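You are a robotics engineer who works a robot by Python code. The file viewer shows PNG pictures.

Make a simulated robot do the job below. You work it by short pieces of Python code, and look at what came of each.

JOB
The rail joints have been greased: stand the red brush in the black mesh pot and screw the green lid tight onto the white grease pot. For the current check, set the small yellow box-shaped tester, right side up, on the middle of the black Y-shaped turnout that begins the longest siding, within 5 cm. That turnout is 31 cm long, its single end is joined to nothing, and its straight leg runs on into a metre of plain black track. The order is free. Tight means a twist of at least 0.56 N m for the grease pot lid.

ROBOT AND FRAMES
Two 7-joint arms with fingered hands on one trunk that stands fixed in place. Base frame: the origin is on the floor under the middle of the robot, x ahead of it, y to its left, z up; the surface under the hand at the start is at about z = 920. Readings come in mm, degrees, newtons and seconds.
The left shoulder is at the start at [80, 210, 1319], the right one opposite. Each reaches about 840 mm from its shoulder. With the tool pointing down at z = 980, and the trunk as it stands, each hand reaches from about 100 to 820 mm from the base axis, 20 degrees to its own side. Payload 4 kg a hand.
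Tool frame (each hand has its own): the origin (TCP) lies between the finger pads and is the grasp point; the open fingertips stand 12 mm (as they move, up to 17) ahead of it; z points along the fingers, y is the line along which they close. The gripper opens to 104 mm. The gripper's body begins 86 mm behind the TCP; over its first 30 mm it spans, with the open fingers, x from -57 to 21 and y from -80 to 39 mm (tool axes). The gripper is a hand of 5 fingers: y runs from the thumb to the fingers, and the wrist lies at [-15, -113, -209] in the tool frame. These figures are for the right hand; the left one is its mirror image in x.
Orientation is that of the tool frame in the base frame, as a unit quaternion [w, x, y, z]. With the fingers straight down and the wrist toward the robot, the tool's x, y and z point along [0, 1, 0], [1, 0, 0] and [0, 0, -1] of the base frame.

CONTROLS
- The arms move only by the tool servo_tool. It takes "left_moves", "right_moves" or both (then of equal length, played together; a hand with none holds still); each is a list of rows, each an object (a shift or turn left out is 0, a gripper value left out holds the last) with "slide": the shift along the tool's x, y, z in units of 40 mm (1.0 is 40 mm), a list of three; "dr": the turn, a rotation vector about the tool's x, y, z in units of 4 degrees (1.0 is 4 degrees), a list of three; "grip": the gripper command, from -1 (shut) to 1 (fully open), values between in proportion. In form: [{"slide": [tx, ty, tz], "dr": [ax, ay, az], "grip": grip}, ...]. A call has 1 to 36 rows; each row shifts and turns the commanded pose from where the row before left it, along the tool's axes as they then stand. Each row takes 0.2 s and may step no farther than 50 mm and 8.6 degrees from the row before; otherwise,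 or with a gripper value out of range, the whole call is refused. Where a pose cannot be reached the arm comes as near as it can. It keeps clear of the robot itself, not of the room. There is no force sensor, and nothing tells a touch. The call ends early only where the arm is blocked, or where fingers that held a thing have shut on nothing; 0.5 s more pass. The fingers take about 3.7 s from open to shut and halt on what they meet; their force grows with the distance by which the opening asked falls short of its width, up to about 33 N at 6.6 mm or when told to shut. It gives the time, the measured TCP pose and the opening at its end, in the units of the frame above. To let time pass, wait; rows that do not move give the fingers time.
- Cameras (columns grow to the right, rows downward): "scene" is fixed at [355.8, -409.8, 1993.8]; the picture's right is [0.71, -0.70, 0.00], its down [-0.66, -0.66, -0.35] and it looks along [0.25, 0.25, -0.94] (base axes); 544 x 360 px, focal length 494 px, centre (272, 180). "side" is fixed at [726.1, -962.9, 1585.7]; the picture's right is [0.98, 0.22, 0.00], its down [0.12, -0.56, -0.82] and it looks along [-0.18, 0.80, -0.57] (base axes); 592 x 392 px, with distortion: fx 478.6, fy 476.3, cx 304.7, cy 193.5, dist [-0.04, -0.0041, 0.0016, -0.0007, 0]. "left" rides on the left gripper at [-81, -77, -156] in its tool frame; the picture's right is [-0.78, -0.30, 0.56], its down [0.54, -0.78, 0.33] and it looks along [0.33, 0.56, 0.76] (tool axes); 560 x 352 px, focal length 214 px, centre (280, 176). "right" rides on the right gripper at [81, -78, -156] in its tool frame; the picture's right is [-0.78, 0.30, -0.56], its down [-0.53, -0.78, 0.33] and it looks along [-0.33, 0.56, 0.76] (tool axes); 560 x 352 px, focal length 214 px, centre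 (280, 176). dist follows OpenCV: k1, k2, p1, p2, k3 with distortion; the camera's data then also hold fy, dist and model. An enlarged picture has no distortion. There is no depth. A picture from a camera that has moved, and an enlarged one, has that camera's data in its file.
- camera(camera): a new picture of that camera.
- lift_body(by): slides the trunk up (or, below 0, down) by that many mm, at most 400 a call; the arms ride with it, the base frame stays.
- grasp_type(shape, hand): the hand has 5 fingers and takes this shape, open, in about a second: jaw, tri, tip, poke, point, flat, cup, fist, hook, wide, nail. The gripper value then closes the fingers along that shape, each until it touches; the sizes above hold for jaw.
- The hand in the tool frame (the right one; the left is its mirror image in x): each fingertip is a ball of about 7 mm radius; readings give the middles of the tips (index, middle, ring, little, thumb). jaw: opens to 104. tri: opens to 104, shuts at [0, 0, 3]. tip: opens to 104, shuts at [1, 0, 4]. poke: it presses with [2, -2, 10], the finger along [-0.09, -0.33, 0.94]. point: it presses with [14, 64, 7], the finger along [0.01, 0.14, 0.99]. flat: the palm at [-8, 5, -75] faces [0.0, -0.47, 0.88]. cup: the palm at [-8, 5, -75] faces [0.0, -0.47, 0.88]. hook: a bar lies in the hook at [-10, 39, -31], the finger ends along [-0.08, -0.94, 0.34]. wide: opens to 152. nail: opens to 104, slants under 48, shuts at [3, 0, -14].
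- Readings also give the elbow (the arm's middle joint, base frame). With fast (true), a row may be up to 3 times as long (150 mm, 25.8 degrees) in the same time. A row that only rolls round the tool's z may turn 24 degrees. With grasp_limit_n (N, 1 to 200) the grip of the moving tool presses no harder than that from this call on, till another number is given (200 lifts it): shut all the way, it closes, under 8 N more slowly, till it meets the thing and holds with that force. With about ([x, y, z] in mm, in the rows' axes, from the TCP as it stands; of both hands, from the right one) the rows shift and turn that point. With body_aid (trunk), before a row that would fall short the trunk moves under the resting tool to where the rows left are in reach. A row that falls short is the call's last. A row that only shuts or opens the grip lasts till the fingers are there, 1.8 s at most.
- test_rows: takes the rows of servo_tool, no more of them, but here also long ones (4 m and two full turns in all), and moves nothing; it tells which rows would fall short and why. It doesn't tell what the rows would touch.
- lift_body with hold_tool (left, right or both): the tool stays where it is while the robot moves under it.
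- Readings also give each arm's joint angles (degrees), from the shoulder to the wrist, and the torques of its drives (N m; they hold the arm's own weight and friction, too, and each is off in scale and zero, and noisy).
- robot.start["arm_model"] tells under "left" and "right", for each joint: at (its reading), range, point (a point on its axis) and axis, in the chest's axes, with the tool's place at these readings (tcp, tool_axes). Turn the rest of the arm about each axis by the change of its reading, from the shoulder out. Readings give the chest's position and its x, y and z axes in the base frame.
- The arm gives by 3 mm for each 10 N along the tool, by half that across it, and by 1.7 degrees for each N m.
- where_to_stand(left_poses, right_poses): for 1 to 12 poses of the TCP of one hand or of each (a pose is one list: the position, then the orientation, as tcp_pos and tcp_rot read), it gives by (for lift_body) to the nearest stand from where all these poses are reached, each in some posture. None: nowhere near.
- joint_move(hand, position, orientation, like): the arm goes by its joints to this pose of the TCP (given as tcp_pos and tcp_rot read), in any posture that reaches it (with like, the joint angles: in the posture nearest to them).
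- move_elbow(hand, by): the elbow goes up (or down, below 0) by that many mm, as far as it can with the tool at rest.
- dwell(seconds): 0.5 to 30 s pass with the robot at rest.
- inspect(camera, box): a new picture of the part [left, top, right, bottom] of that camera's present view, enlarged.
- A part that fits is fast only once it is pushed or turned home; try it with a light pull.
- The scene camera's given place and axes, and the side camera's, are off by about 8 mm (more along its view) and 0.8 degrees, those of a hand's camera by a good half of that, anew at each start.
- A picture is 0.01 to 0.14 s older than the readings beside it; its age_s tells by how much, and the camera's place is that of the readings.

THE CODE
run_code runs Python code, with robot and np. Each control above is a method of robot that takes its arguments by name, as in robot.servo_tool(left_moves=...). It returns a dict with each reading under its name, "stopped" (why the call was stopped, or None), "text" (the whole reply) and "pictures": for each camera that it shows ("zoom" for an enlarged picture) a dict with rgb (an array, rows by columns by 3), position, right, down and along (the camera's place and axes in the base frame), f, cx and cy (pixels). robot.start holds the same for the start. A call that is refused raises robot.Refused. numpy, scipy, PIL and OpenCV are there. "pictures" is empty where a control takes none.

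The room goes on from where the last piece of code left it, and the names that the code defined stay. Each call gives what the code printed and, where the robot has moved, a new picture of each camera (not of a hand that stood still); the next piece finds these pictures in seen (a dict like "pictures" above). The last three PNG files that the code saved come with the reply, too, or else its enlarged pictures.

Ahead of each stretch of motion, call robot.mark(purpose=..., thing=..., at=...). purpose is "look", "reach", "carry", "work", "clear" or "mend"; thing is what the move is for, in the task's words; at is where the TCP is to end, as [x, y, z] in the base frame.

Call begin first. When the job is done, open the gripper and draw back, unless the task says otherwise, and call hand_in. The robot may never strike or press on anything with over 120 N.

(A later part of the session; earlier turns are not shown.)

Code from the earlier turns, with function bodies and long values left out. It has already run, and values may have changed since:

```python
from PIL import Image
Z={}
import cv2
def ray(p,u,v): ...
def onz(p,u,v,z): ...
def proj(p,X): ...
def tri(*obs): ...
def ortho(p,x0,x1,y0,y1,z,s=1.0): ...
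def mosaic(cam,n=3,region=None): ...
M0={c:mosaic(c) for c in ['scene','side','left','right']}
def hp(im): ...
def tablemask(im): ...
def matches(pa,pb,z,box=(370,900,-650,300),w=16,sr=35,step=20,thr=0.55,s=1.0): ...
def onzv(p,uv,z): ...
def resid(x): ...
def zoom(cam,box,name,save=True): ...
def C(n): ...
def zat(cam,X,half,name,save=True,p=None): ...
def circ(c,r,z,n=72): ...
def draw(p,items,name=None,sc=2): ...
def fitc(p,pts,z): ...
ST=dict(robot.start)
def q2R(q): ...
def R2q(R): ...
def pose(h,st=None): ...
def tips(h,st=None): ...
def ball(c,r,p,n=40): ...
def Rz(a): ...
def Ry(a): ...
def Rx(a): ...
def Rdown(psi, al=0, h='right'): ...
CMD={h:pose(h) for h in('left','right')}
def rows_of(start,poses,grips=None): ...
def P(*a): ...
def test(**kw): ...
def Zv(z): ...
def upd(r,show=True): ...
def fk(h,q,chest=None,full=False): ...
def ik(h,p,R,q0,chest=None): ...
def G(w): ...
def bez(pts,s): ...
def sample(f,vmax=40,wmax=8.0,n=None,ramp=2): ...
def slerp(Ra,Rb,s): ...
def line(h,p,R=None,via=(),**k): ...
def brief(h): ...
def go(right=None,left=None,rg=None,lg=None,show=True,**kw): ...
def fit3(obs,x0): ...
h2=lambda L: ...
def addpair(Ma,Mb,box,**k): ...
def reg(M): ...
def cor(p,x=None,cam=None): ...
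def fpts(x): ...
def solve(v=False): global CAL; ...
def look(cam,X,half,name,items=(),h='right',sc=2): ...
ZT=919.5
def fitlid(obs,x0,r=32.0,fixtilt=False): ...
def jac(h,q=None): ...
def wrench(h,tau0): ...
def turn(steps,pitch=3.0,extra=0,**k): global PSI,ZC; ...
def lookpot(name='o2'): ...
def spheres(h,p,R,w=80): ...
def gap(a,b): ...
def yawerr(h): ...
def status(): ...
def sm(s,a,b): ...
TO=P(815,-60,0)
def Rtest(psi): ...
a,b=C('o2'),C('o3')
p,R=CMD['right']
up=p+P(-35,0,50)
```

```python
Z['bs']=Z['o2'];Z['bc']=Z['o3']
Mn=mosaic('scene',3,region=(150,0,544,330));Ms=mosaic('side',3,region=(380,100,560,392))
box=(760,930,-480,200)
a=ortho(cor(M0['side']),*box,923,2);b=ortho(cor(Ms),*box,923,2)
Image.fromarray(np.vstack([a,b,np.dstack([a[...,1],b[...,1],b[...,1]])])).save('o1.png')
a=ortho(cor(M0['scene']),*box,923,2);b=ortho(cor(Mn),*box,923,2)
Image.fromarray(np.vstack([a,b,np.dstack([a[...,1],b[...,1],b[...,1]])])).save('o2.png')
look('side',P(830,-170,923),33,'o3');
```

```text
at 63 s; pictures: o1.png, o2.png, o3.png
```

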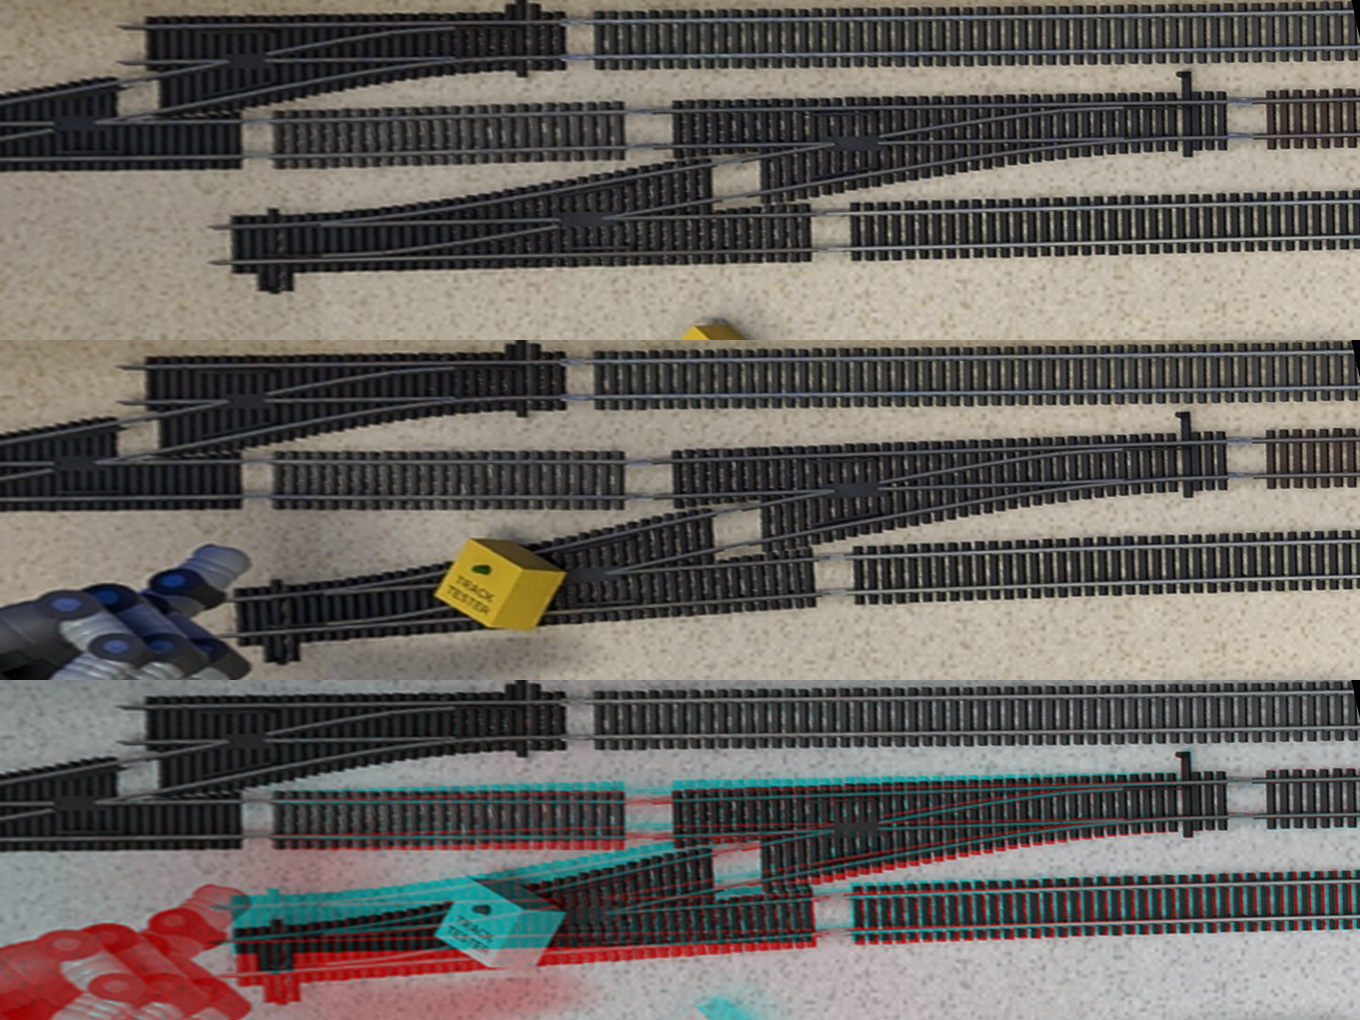

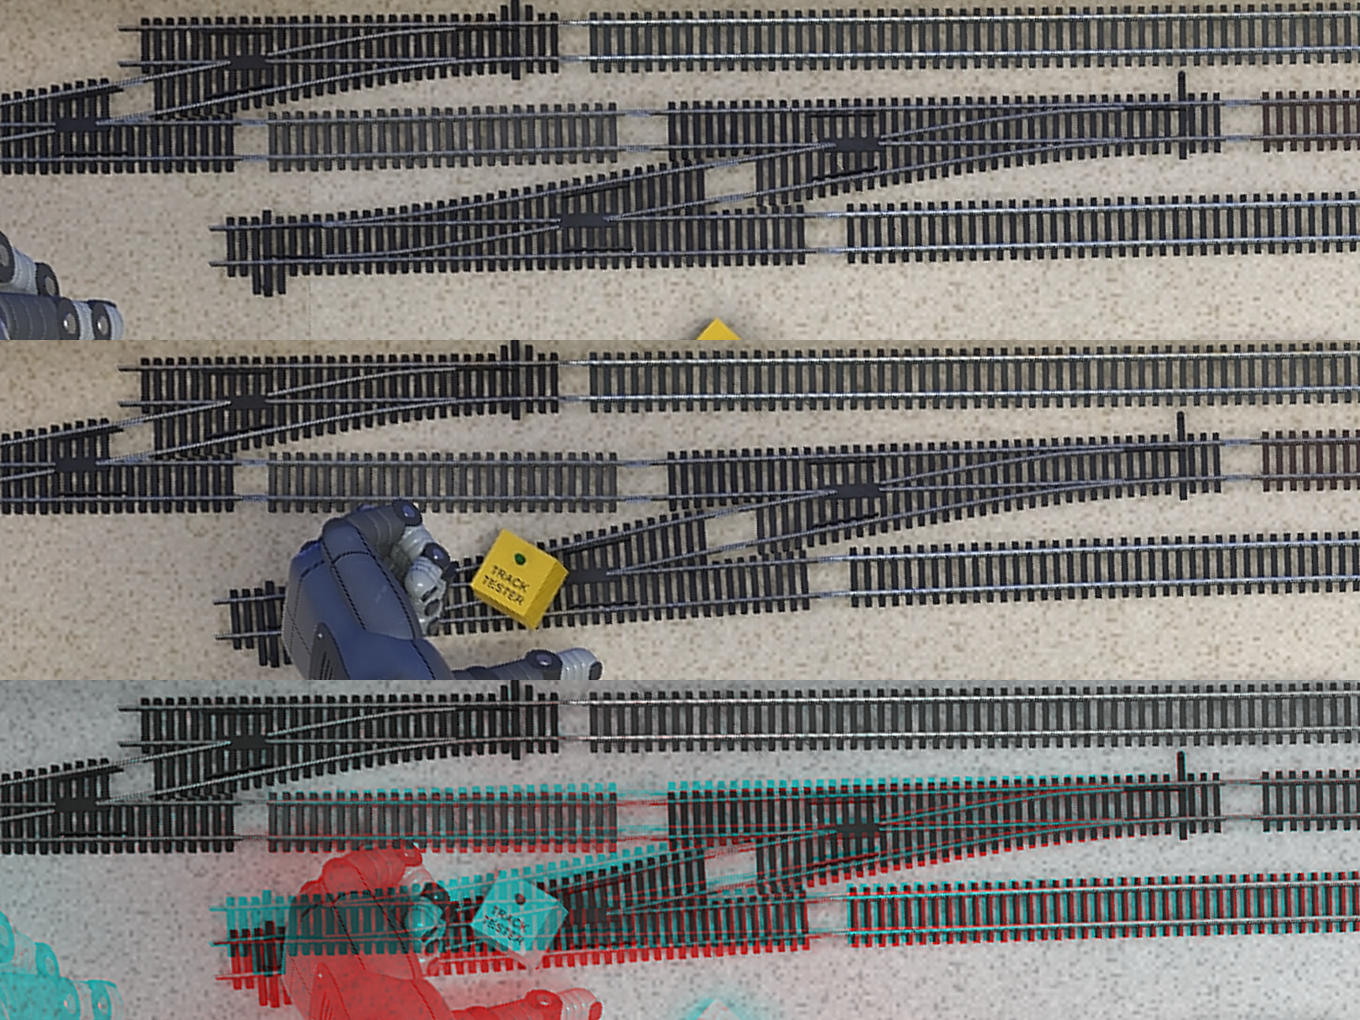

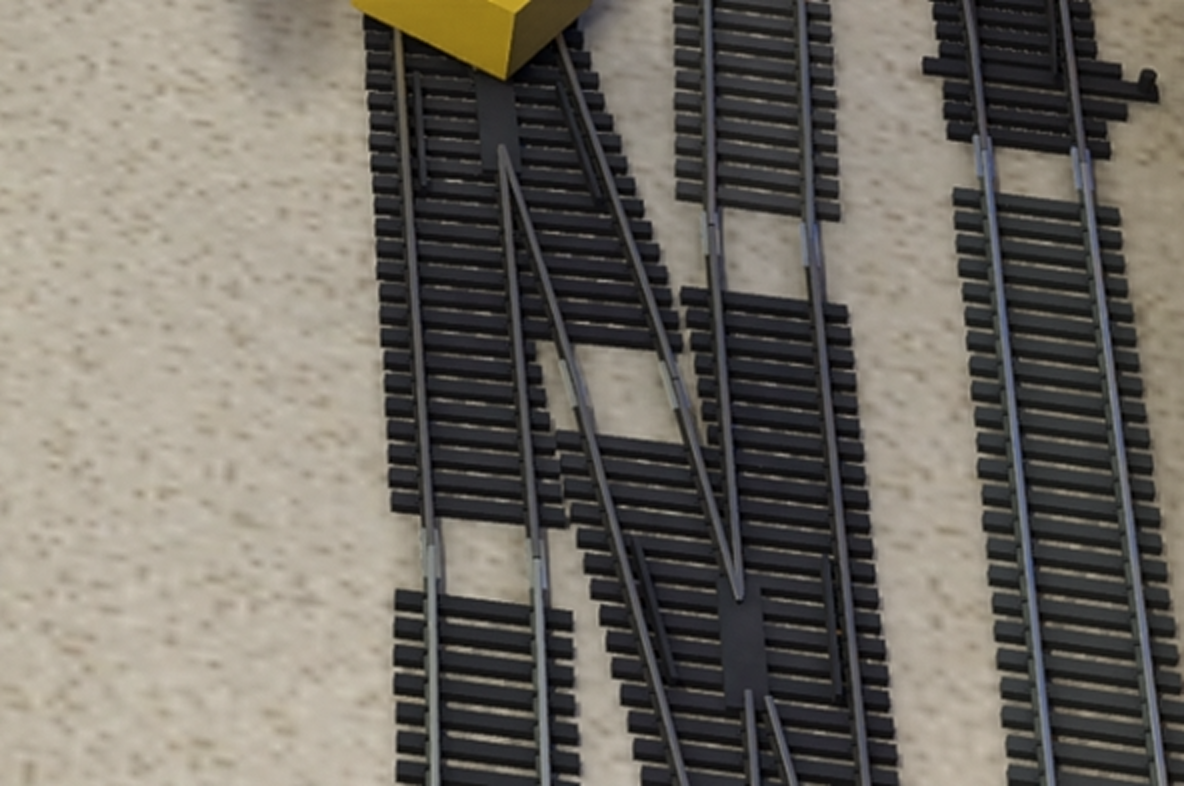

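```python
B0=tri((C('bs'),168/2,350/2),(C('bc'),213/2,661/2));B1=tri((C('bs'),817/2,432/2),(C('bc'),716/2,199/2));print(B0,B1)
print('belly',onz(C('bc'),598/2,281/2,924),onz(C('bc'),631/2,313/2,924),onz(C('bs'),690/2,416/2,924),'tip',onz(C('bs'),981/2,453/2,924))
mf=fit3([(C('d3'),[(183,122),(288,39),(393,122),(288,203)]),(C('s4'),[(288,219),(320,187),(353,219),(321,252)])],[676,-470,1013,40]);print(mf)
BR=P(463,(B0[0][1]*.17+B1[0][1]*.83),0);PSB=90+np.degrees(np.arctan2(*(B1[0]-B0[0])[[1,0]]));print(BR,PSB)
RB=Rdown(PSB);tgt=BR-RB@P(3,0,0)+Zv(950)
p0,R0=CMD['right']
ps=line('right',tgt,RB,via=[P(500,-62,1010)],n=15)
print([round((spheres('right',*b)[0][:,2]-spheres('right',*b)[1]).min()) for b in ps])
r=test(right=ps+[(tgt+Zv(-35),RB)])
if 'every row is in reach' in r['text']:
    go(right=ps,rg=G(21),grasp_limit_n=200)
    look('side',BR+Zv(945),30,'o2');look('right',BR+Zv(940),45,'o3');
```

```text
(array([352.37, -63.95, 922.72]), [0.3, 0.3]) (array([485.76, -64.27, 923.8 ]), [0.4, 0.4])
belly [457.76 -60.01 924.  ] [457.93 -69.72 924.  ] [459.94 -65.09 924.  ] tip [518.19 -64.71 924.  ]
(array([ 678.03, -472.69, 1016.46,   41.15]), array([-0.35, -0.65, -0.08, -0.74,  0.41,  0.37,  0.38,  0.66]))
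[463.   -64.22   0.  ] 89.86068464839394
[973, 975, 977, 978, 978, 978, 978, 976, 974, 969, 964, 957, 949, 942, 939]
every row is in reach
right fingertips at the last pose, as now bent (base frame): [[466.0, -7.0, 913.0], [475.0, -69.0, 963.0], [491.0, -72.0, 970.0], [502.0, -74.0, 977.0], [466.0, -124.0, 913.0]]
right t 66.7 p [465.4 -66.6 950.7] dp [-0.6  -2.38  0.7 ] drot [0.11 0.23 0.02] w 21.1 
   q [38.8, 82.9, -77.0, 89.2, 106.8, -74.7, -41.7] tau [-0.24, 10.9, 6.47, 0.98, 0.43, 0.16, -0.01] elbow [300.3, -411.6, 1091.9] chest 1134.3 
   tips [[2.7, 18.2, -13.5], [-8.2, -3.9, -47.4], [-25.1, -6.3, -55.5], [-36.7, -8.1, -60.8], [3.2, -19.1, -14.7]]
at 67 s; pictures: scene, right, side, o2.png, o3.png
```

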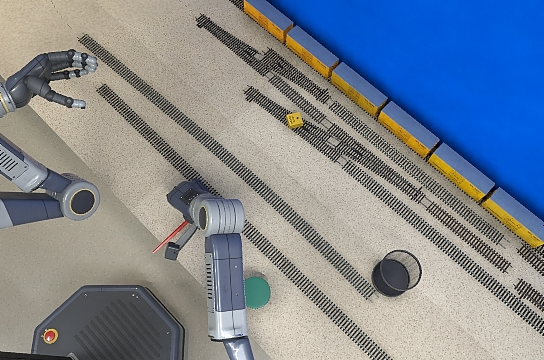

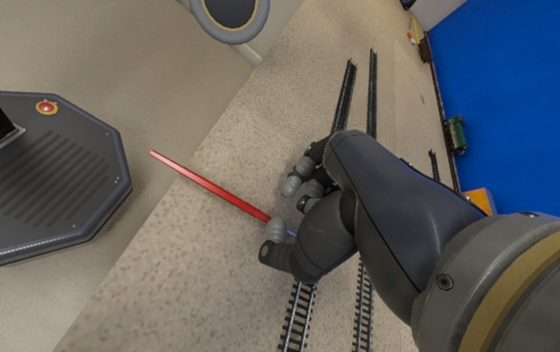

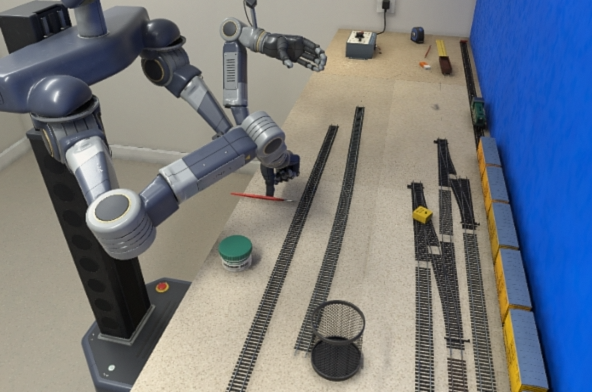

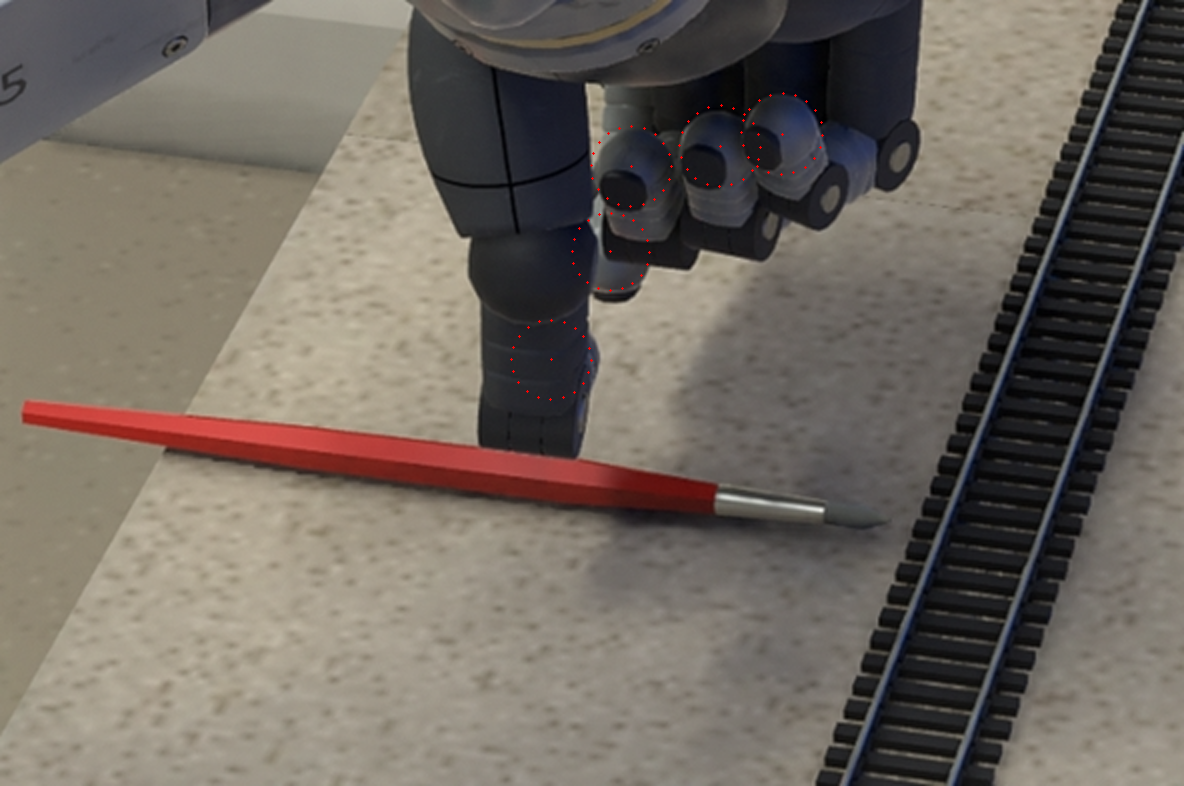

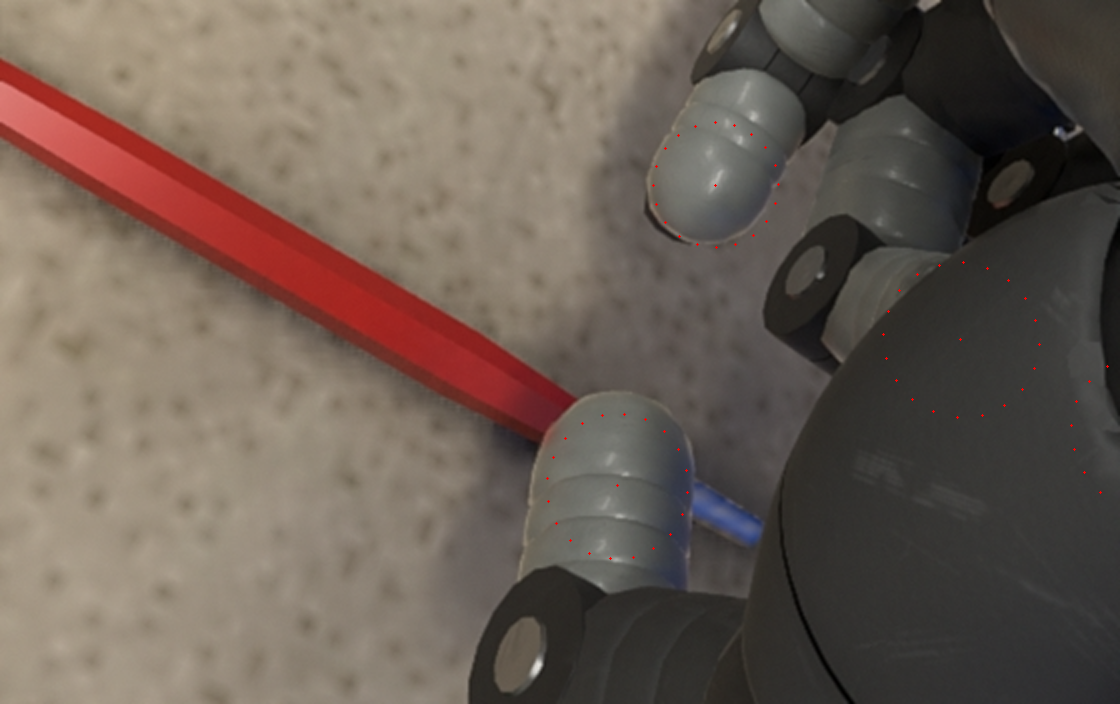

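```python
bl=onzv(C('o3'),h2([(0,97),(380,322),(558,420)]),923.8);print(bl)
p,R=CMD['right'];tau0=np.array(ST['right_joint torques'])
g=P(p[0],p[1]+1.6+0.5*(bl[1,1]-BR[1]),914.3)
ps=line('right',g+Zv(3),vmax=14)+[(g+Zv(1.2),R),(g,R)]
go(right=ps);print(wrench('right',tau0))
look('side',BR+Zv(930),30,'o2');look('right',BR+Zv(925),40,'o3');
```

```text
[[394.92 -64.66 923.8 ]
 [446.3  -65.17 923.8 ]
 [473.36 -64.56 923.8 ]]
right t 68.8 p [465.  -64.5 914.2] dp [-1.  -1.4 -0.1] drot [0.11 0.11 0.02] w 21.1 
   q [39.3, 79.2, -80.8, 89.4, 103.9, -71.2, -43.8] tau [0.25, 11.38, 6.63, 1.52, 0.42, 0.25, -0.05] elbow [292.7, -411.2, 1077.3] chest 1133.4 
   tips [[2.7, 18.2, -13.5], [-8.2, -3.9, -47.4], [-25.1, -6.3, -55.5], [-36.7, -8.1, -60.8], [3.2, -19.1, -14.7]]
[-3.12 -1.44  0.57  0.3  -0.73 -0.38]
at 69 s; pictures: scene, right, side, o2.png, o3.png
```

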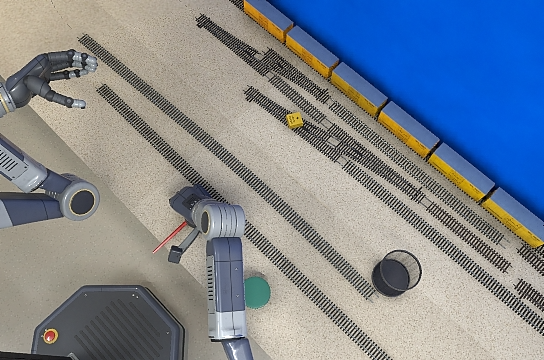

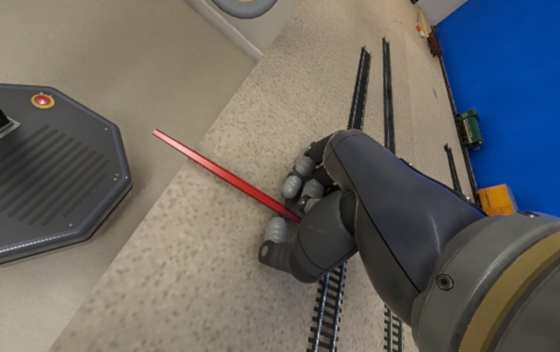

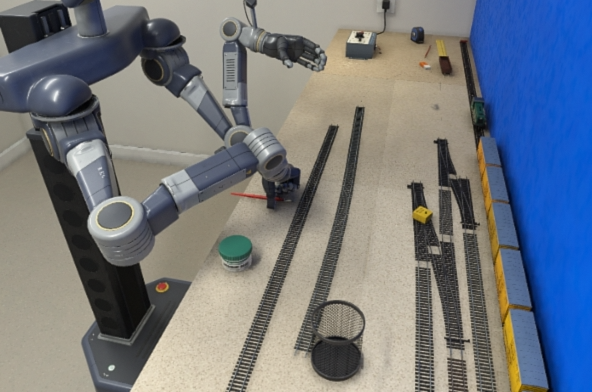

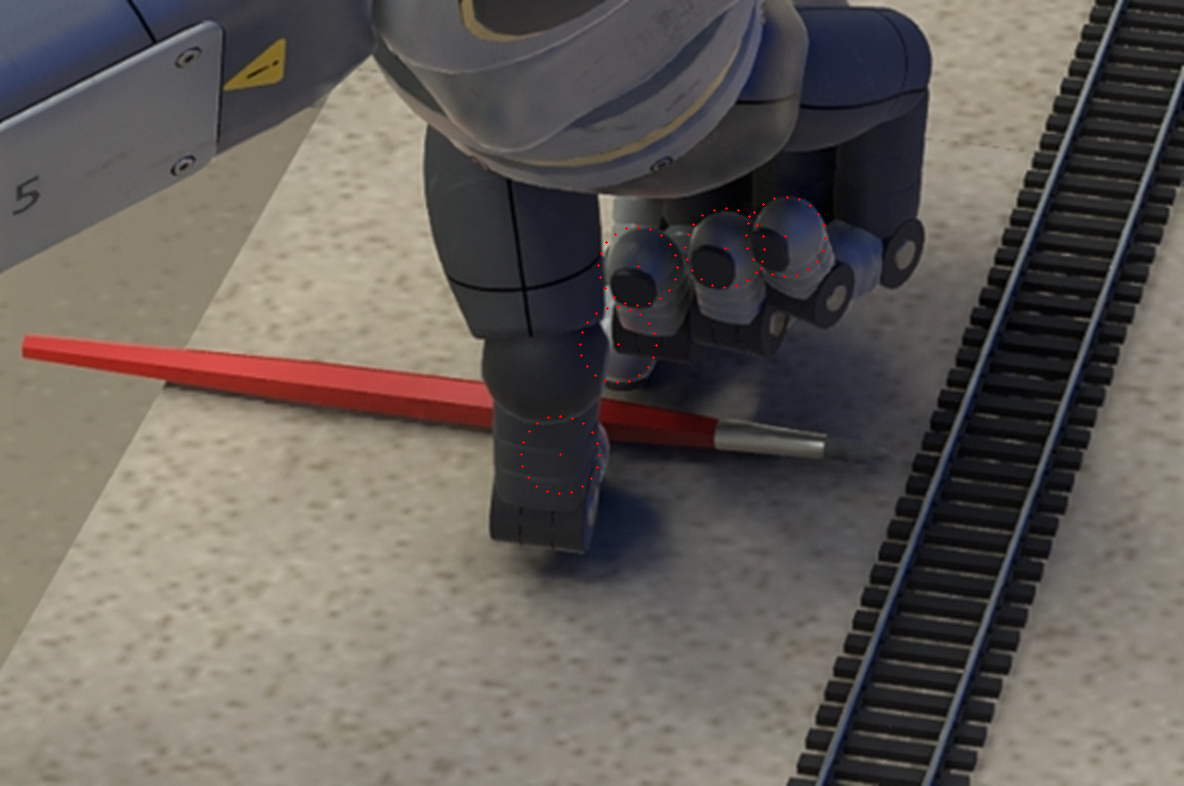

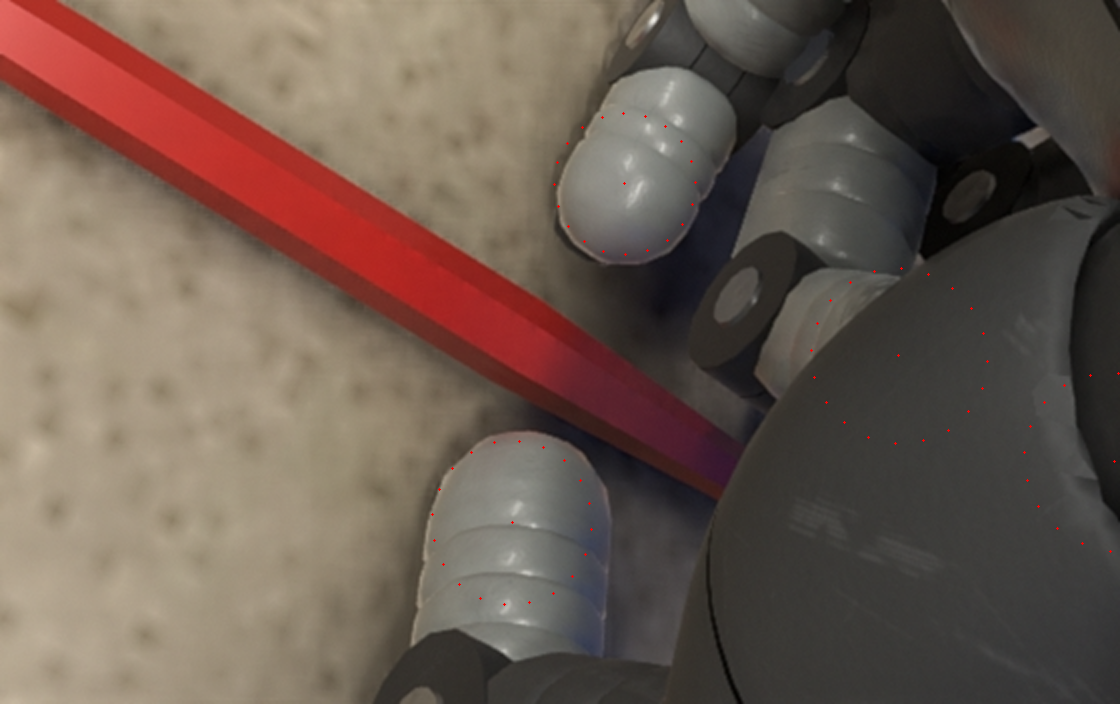

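```python
p,R=CMD['right'];tau0=np.array(ST['right_joint torques'])
go(right=[(p+P(-0.7,0,-1.5),R),(p+P(-0.7,0,-2.7),R)]);print(wrench('right',tau0))
look('right',BR+Zv(925),40,'o3');
```

```text
right t 69.5 p [465.  -63.6 913.1] dp [-0.3 -0.5  1.5] drot [ 0.23 -0.    0.02] w 21.2 
   q [39.3, 79.0, -80.9, 89.3, 103.7, -71.0, -43.9] tau [0.32, 10.33, 5.07, 1.69, 0.27, -0.1, -0.06] elbow [294.8, -409.7, 1076.4] chest 1133.4 
   tips [[2.7, 18.2, -13.5], [-8.2, -3.9, -47.4], [-25.1, -6.3, -55.5], [-36.7, -8.1, -60.8], [3.3, -17.5, -15.4]]
[-1.93 -0.55 -4.38  0.25 -0.24 -0.14]
at 69 s; pictures: scene, side, o3.png
```

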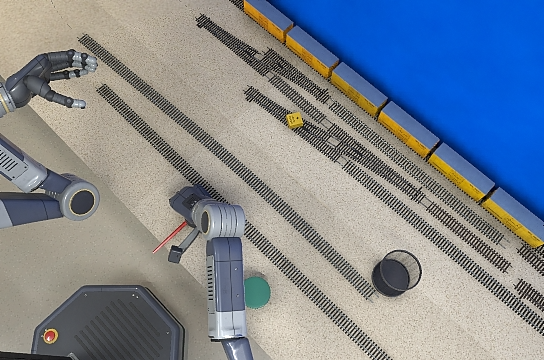

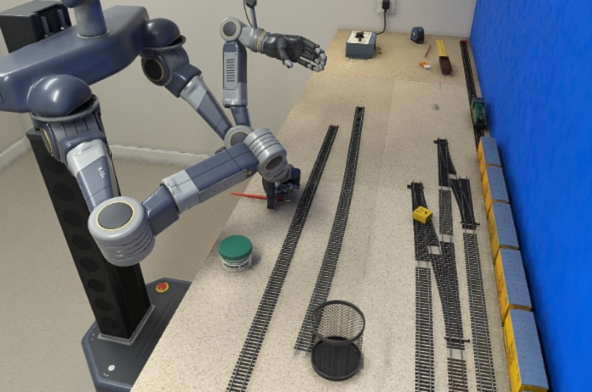

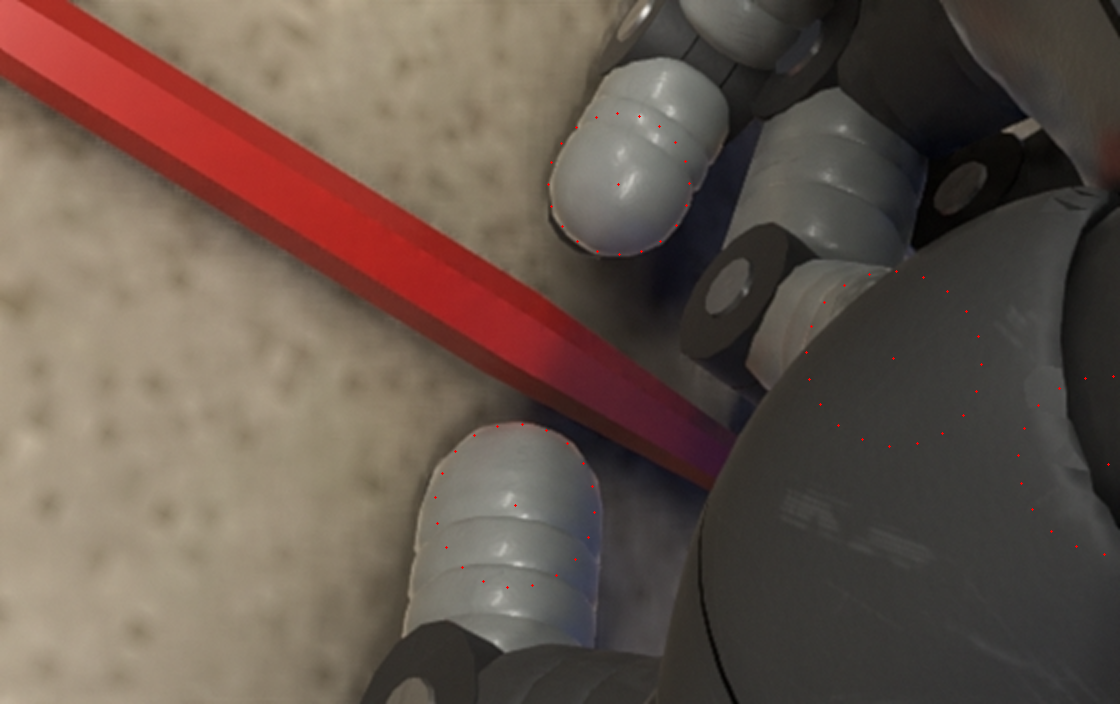

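```python
p,R=CMD['right']
go(right=[(p,R)],rg=-1,grasp_limit_n=5)
look('right',BR+Zv(925),40,'o1')
if ST['right_width']<11:
    robot.mark(purpose='carry',thing='red brush',at=[710,-480,1025])
    go(right=[(p+Zv(z),R) for z in(8,16,24)])
    look('side',BR+Zv(940),30,'o2');look('right',BR+P(-30,0,945),70,'o3');
```

```text
right t 71.0 p [464.6 -63.6 912.6] dp [-0.7 -0.5  1. ] drot [0.11 0.11 0.02] w 5.9 
   q [39.3, 79.0, -81.0, 89.3, 103.7, -71.0, -43.9] tau [0.74, 10.98, 5.77, 1.28, 0.12, -0.02, -0.06] elbow [294.8, -409.7, 1076.4] chest 1133.4 
   tips [[4.0, 8.2, -15.9], [-8.7, -3.5, -51.0], [-24.7, -6.5, -59.5], [-35.6, -8.4, -64.2], [1.4, -10.3, -16.9]]
right t 72.0 p [465.  -65.  935.5] dp [-0.3 -1.9 -0.1] drot [ 0.11 -0.    0.02] w 3.7 
   q [38.9, 81.2, -78.3, 89.5, 105.2, -73.4, -42.3] tau [0.18, 11.53, 6.48, 1.14, 0.38, 0.24, -0.06] elbow [298.6, -410.0, 1085.4] chest 1133.4 
   tips [[3.5, 6.4, -13.9], [-9.8, -2.6, -56.9], [-24.8, -5.8, -64.4], [-37.0, -6.2, -68.3], [3.1, -11.1, -16.3]]
at 72 s; pictures: scene, right, side, o1.png, o2.png, o3.png
```

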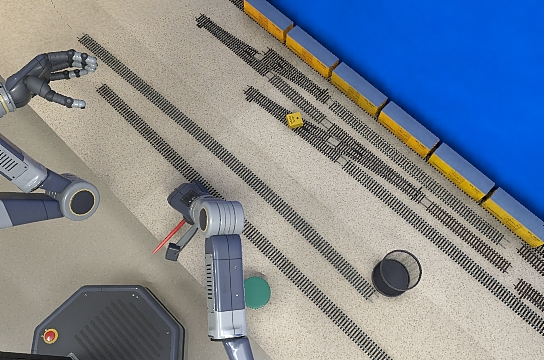

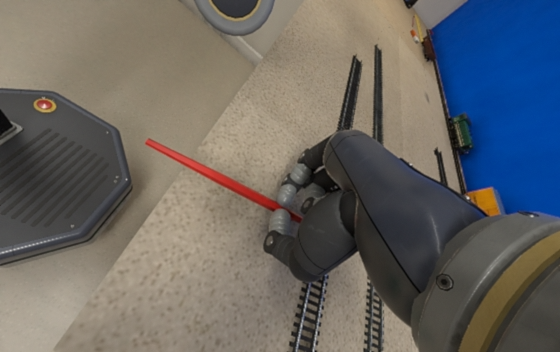

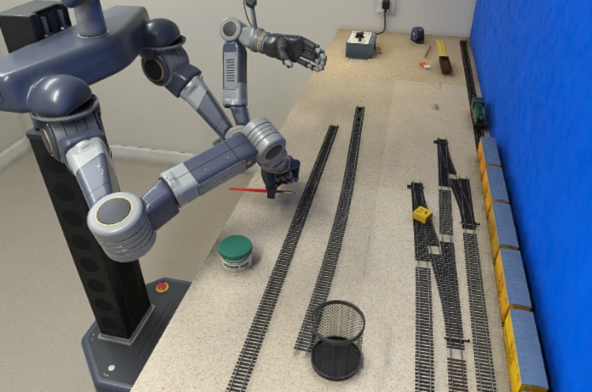

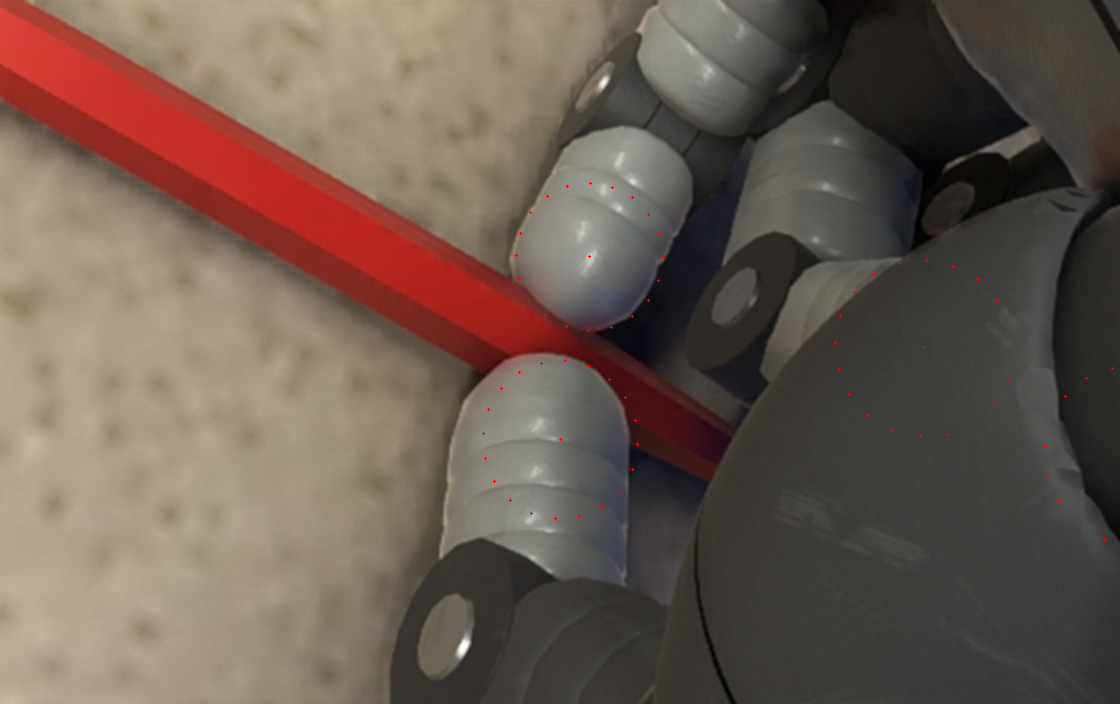

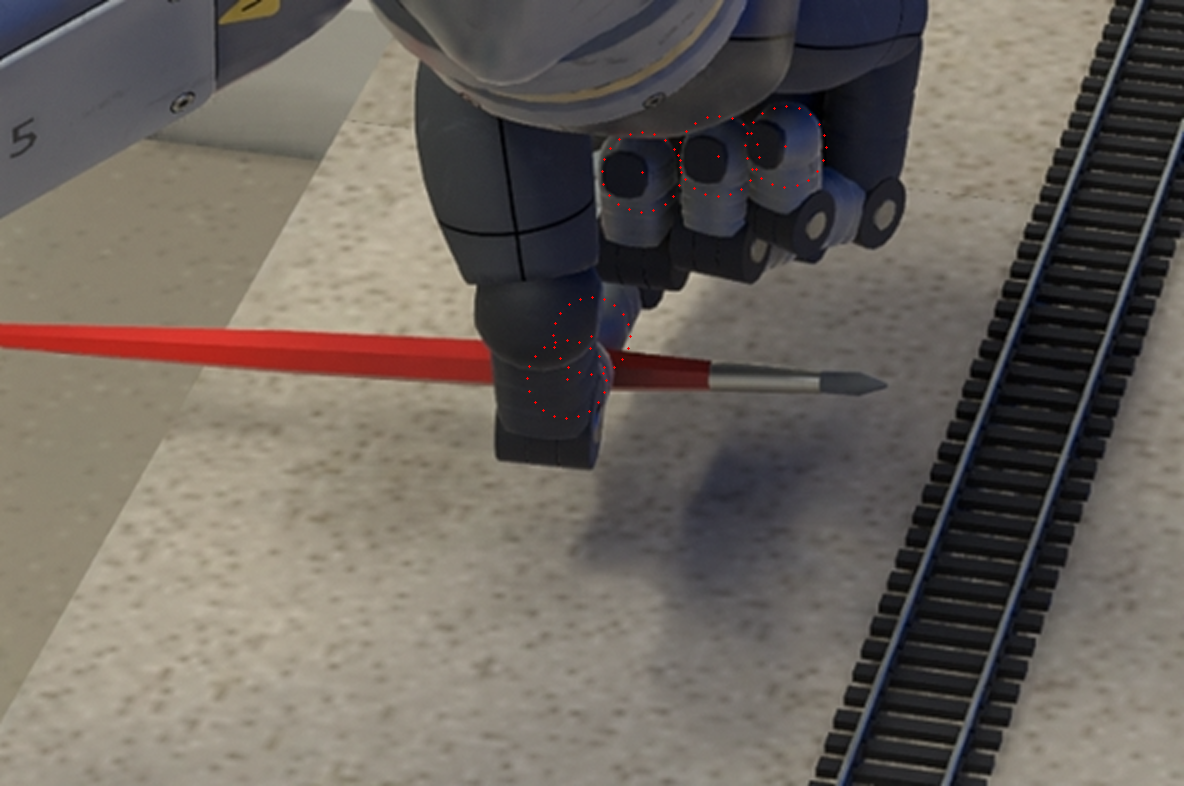

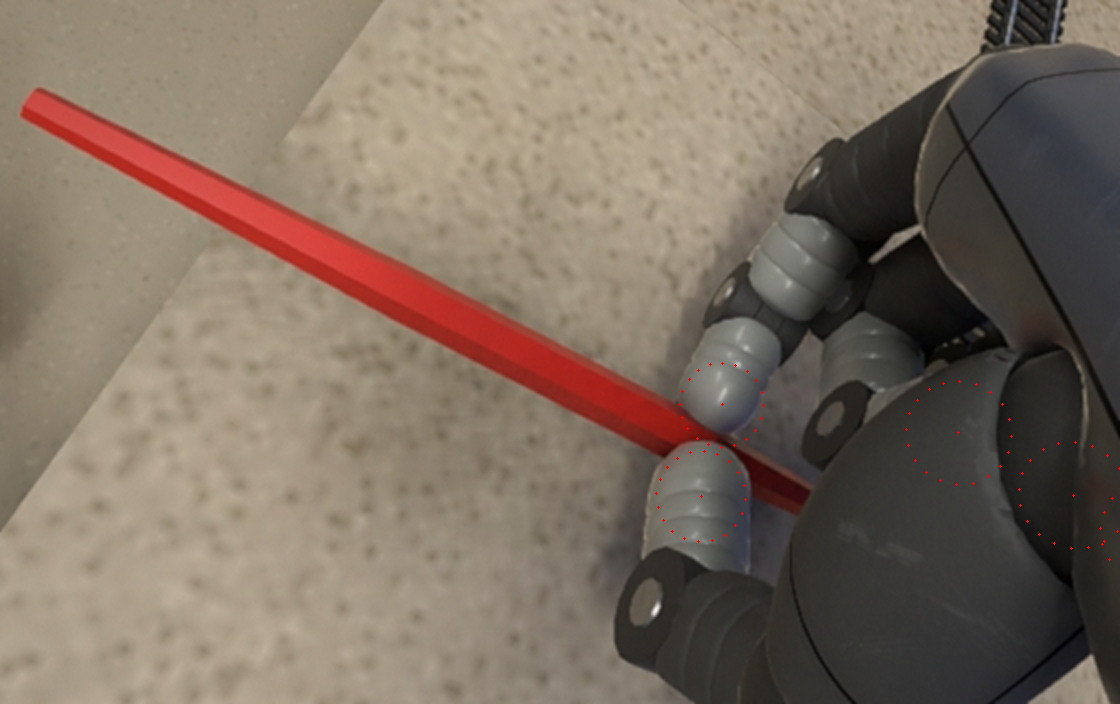

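```python
rb=C('o3');sb=C('o2')
p=look('side',P(400,-65,940),30,'o1',h=[])
def redend(p,d):
    im=p['rgb'].astype(int);m=(im[...,0]>1.8*im[...,1]+15)&(im[...,0]>1.5*im[...,2])
    n,lab,st,_=cv2.connectedComponentsWithStats(m.astype(np.uint8));k=1+np.argmax(st[1:,4]);v,u=np.nonzero(lab==k)
    X=np.stack([u+.5,v+.5],1);c=X.mean(0);a=np.linalg.svd(X-c,full_matrices=False)[2][0];a*=np.sign(a@d)
    t=(X-c)@a;e=X[t>t.max()-5].mean(0);return e+a*1.5
e=tri((p,*redend(p,[-1,0])),(rb,*redend(rb,[-1,0])));print(e)
pp,RR=pose('right');ENDT=RR.T@(e[0]-pp);print('end in tool',ENDT)
PINT=P(3,-1.5,-11)
MP=P(678,-471.5,0)
it=[(circ(MP,41,1015),(255,0,0)),(circ(MP,37,1015),(255,255,0)),(circ(MP,40.5,ZT),(0,255,0)),(circ(MP,37,ZT+3),(0,255,255))]
look('side',MP+Zv(965),48,'o2',it,h=[]);look('scene',MP+Zv(965),32,'o3',it,h=[]);
```

```text
(array([353.27, -73.43, 943.43]), [0.1, 0.1])
end in tool [111.71  -8.64  -7.94]
at 72 s; pictures: o1.png, o2.png, o3.png
```

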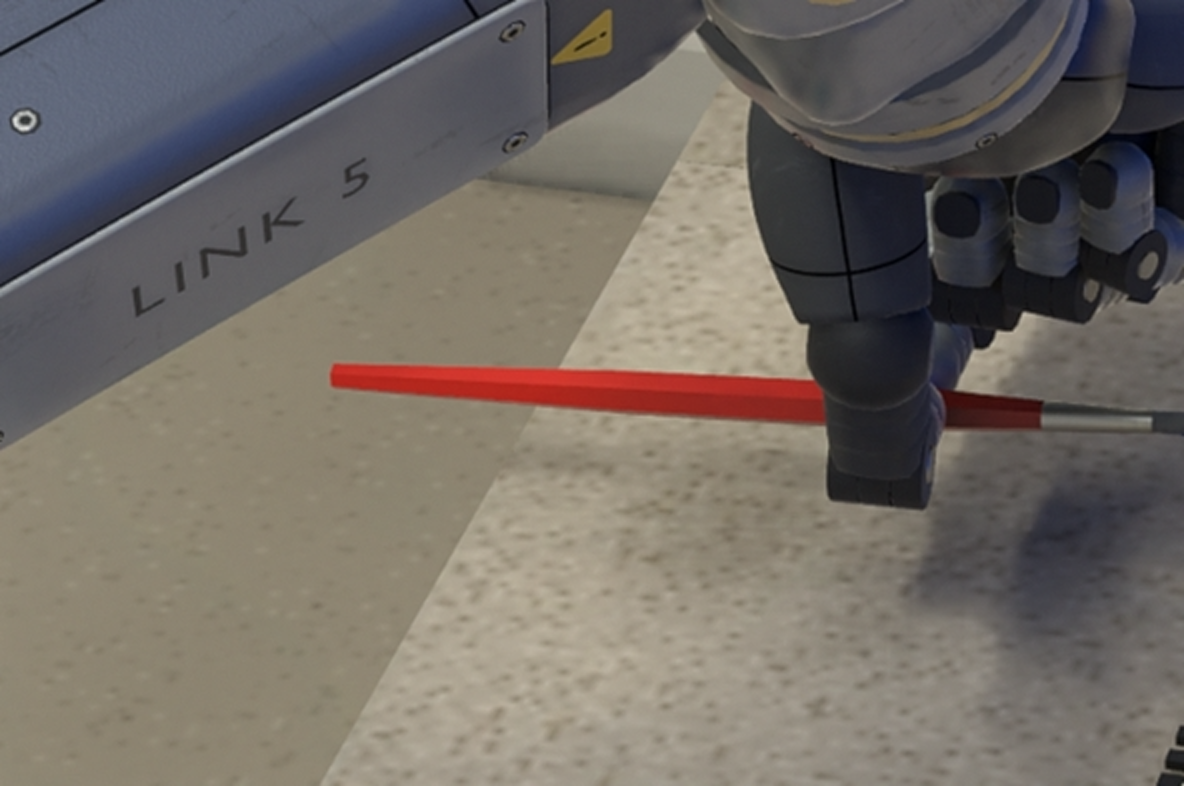

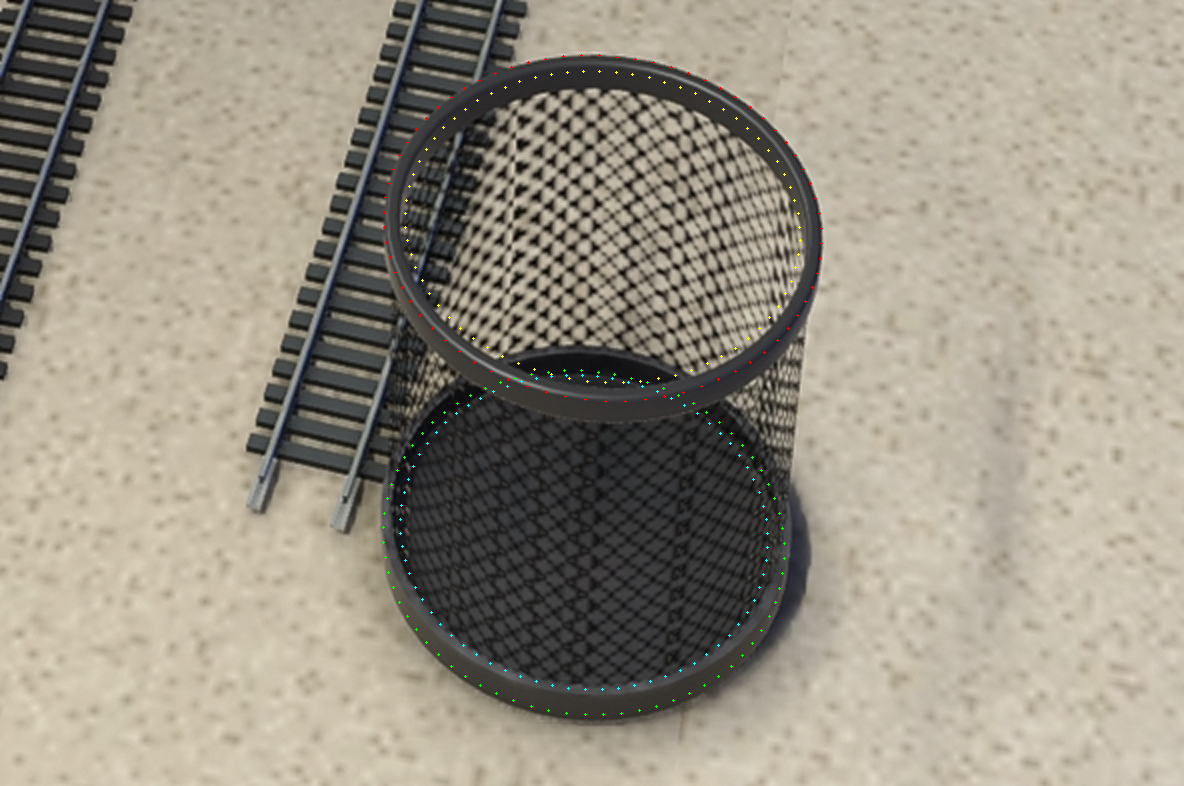

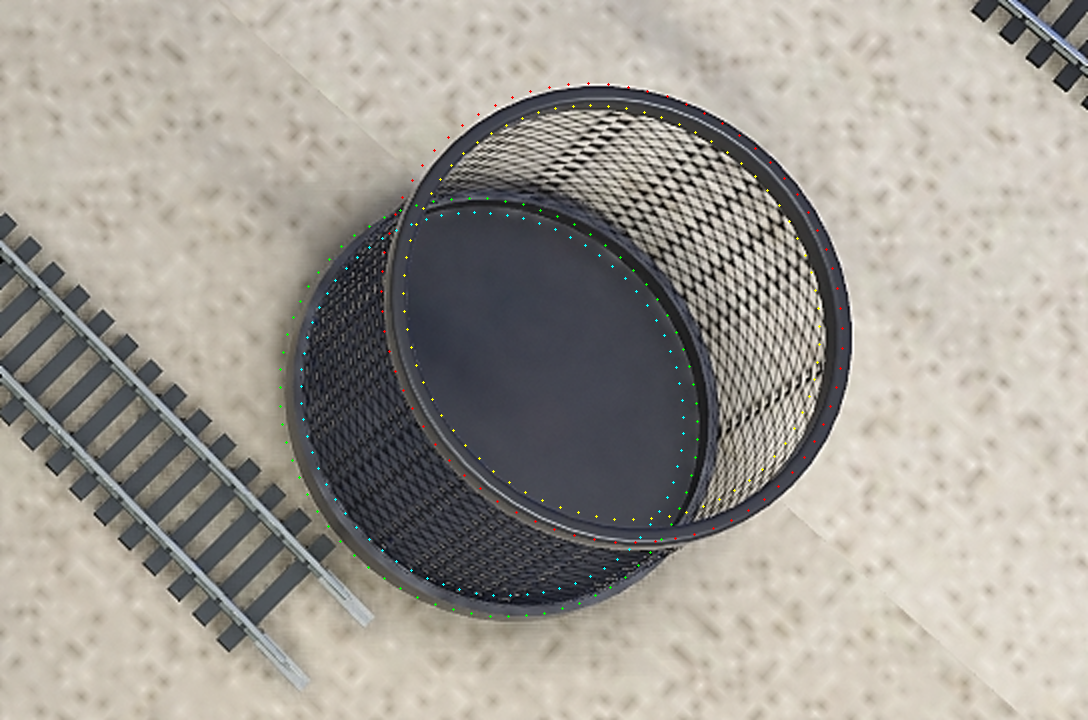

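```python
MP=P(678.2,-472,0);RM=Rdown(70,74);fw=Rz(70)@P(0,-1,0)
hov=MP+fw*1+Zv(1032)-RM@ENDT
p0,R0=CMD['right']
ps=sample(lambda s:(bez([p0,p0+Zv(130),hov+P(-50,90,70),hov],s),slerp(R0,RM,sm(s,.05,.95))),vmax=36,wmax=7,ramp=3)
for p,R in ps:
    sp=spheres('right',p,R,6);e=p+R@ENDT
    print(p.round(),'end',e.round(),'r',np.linalg.norm((e-MP)[:2]).round(),'low',(sp[0][:,2]-sp[1]).min().round())
r=test(right=ps+[(hov+Zv(-105),RM)])
if 'every row is in reach' in r['text']:
    go(right=ps)
    pp,RR=pose('right');it=[(pp+RR@ENDT,(0,255,0)),(circ(MP,37.5,1015),(255,255,0))]
    look('side',MP+Zv(1070),70,'o2',it);look('right',pp+RR@ENDT*.7,85,'o3',it);
```

```text
[466. -64. 945.] end [354. -72. 952.] r 515.0 low 934.0
[468. -67. 962.] end [356. -76. 970.] r 511.0 low 951.0
[474. -78. 986.] end [363. -85. 991.] r 499.0 low 974.0
[ 487.  -97. 1013.] end [ 374. -103. 1010.] r 478.0 low 1001.0
[ 501. -120. 1036.] end [ 389. -124. 1024.] r 452.0 low 1024.0
[ 516. -145. 1057.] end [ 406. -146. 1034.] r 424.0 low 1044.0
[ 532. -171. 1075.] end [ 425. -170. 1041.] r 393.0 low 1062.0
[ 549. -198. 1092.] end [ 447. -196. 1046.] r 361.0 low 1078.0
[ 566. -226. 1106.] end [ 469. -222. 1050.] r 326.0 low 1092.0
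[ 584. -254. 1119.] end [ 494. -249. 1053.] r 289.0 low 1105.0
[ 602. -283. 1131.] end [ 519. -277. 1055.] r 252.0 low 1116.0
[ 620. -312. 1140.] end [ 546. -306. 1056.] r 212.0 low 1125.0
[ 638. -342. 1148.] end [ 573. -336. 1057.] r 172.0 low 1133.0
[ 656. -372. 1153.] end [ 600. -366. 1056.] r 131.0 low 1124.0
[ 675. -403. 1156.] end [ 627. -397. 1054.] r 91.0 low 1110.0
[ 693. -434. 1154.] end [ 651. -428. 1050.] r 51.0 low 1096.0
[ 706. -456. 1148.] end [ 667. -451. 1043.] r 24.0 low 1086.0
[ 714. -471. 1142.] end [ 675. -466. 1037.] r 7.0 low 1079.0
[ 718. -477. 1137.] end [ 679. -472. 1032.] r 1.0 low 1075.0
every row is in reach
right fingertips at the last pose, as now bent (base frame): [[707.0, -466.0, 1033.0], [668.0, -463.0, 1058.0], [664.0, -465.0, 1075.0], [663.0, -464.0, 1088.0], [699.0, -483.0, 1035.0]]
right t 76.9 p [ 716.6 -477.3 1138.8] dp [-1.61  0.06  1.6 ] drot [0.04 0.25 0.1 ] w 3.8 
   q [56.7, 80.8, -48.4, 53.8, 98.7, -50.0, -119.8] tau [0.26, 16.48, 5.3, 4.18, 0.45, 0.49, 0.02] elbow [226.5, -459.8, 1072.1] chest 1132.5 
   tips [[3.5, 6.4, -13.9], [-9.8, -2.6, -56.9], [-25.0, -5.4, -63.8], [-37.0, -6.2, -68.3], [3.1, -11.1, -16.3]]
at 77 s; pictures: scene, right, side, o2.png, o3.png
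```

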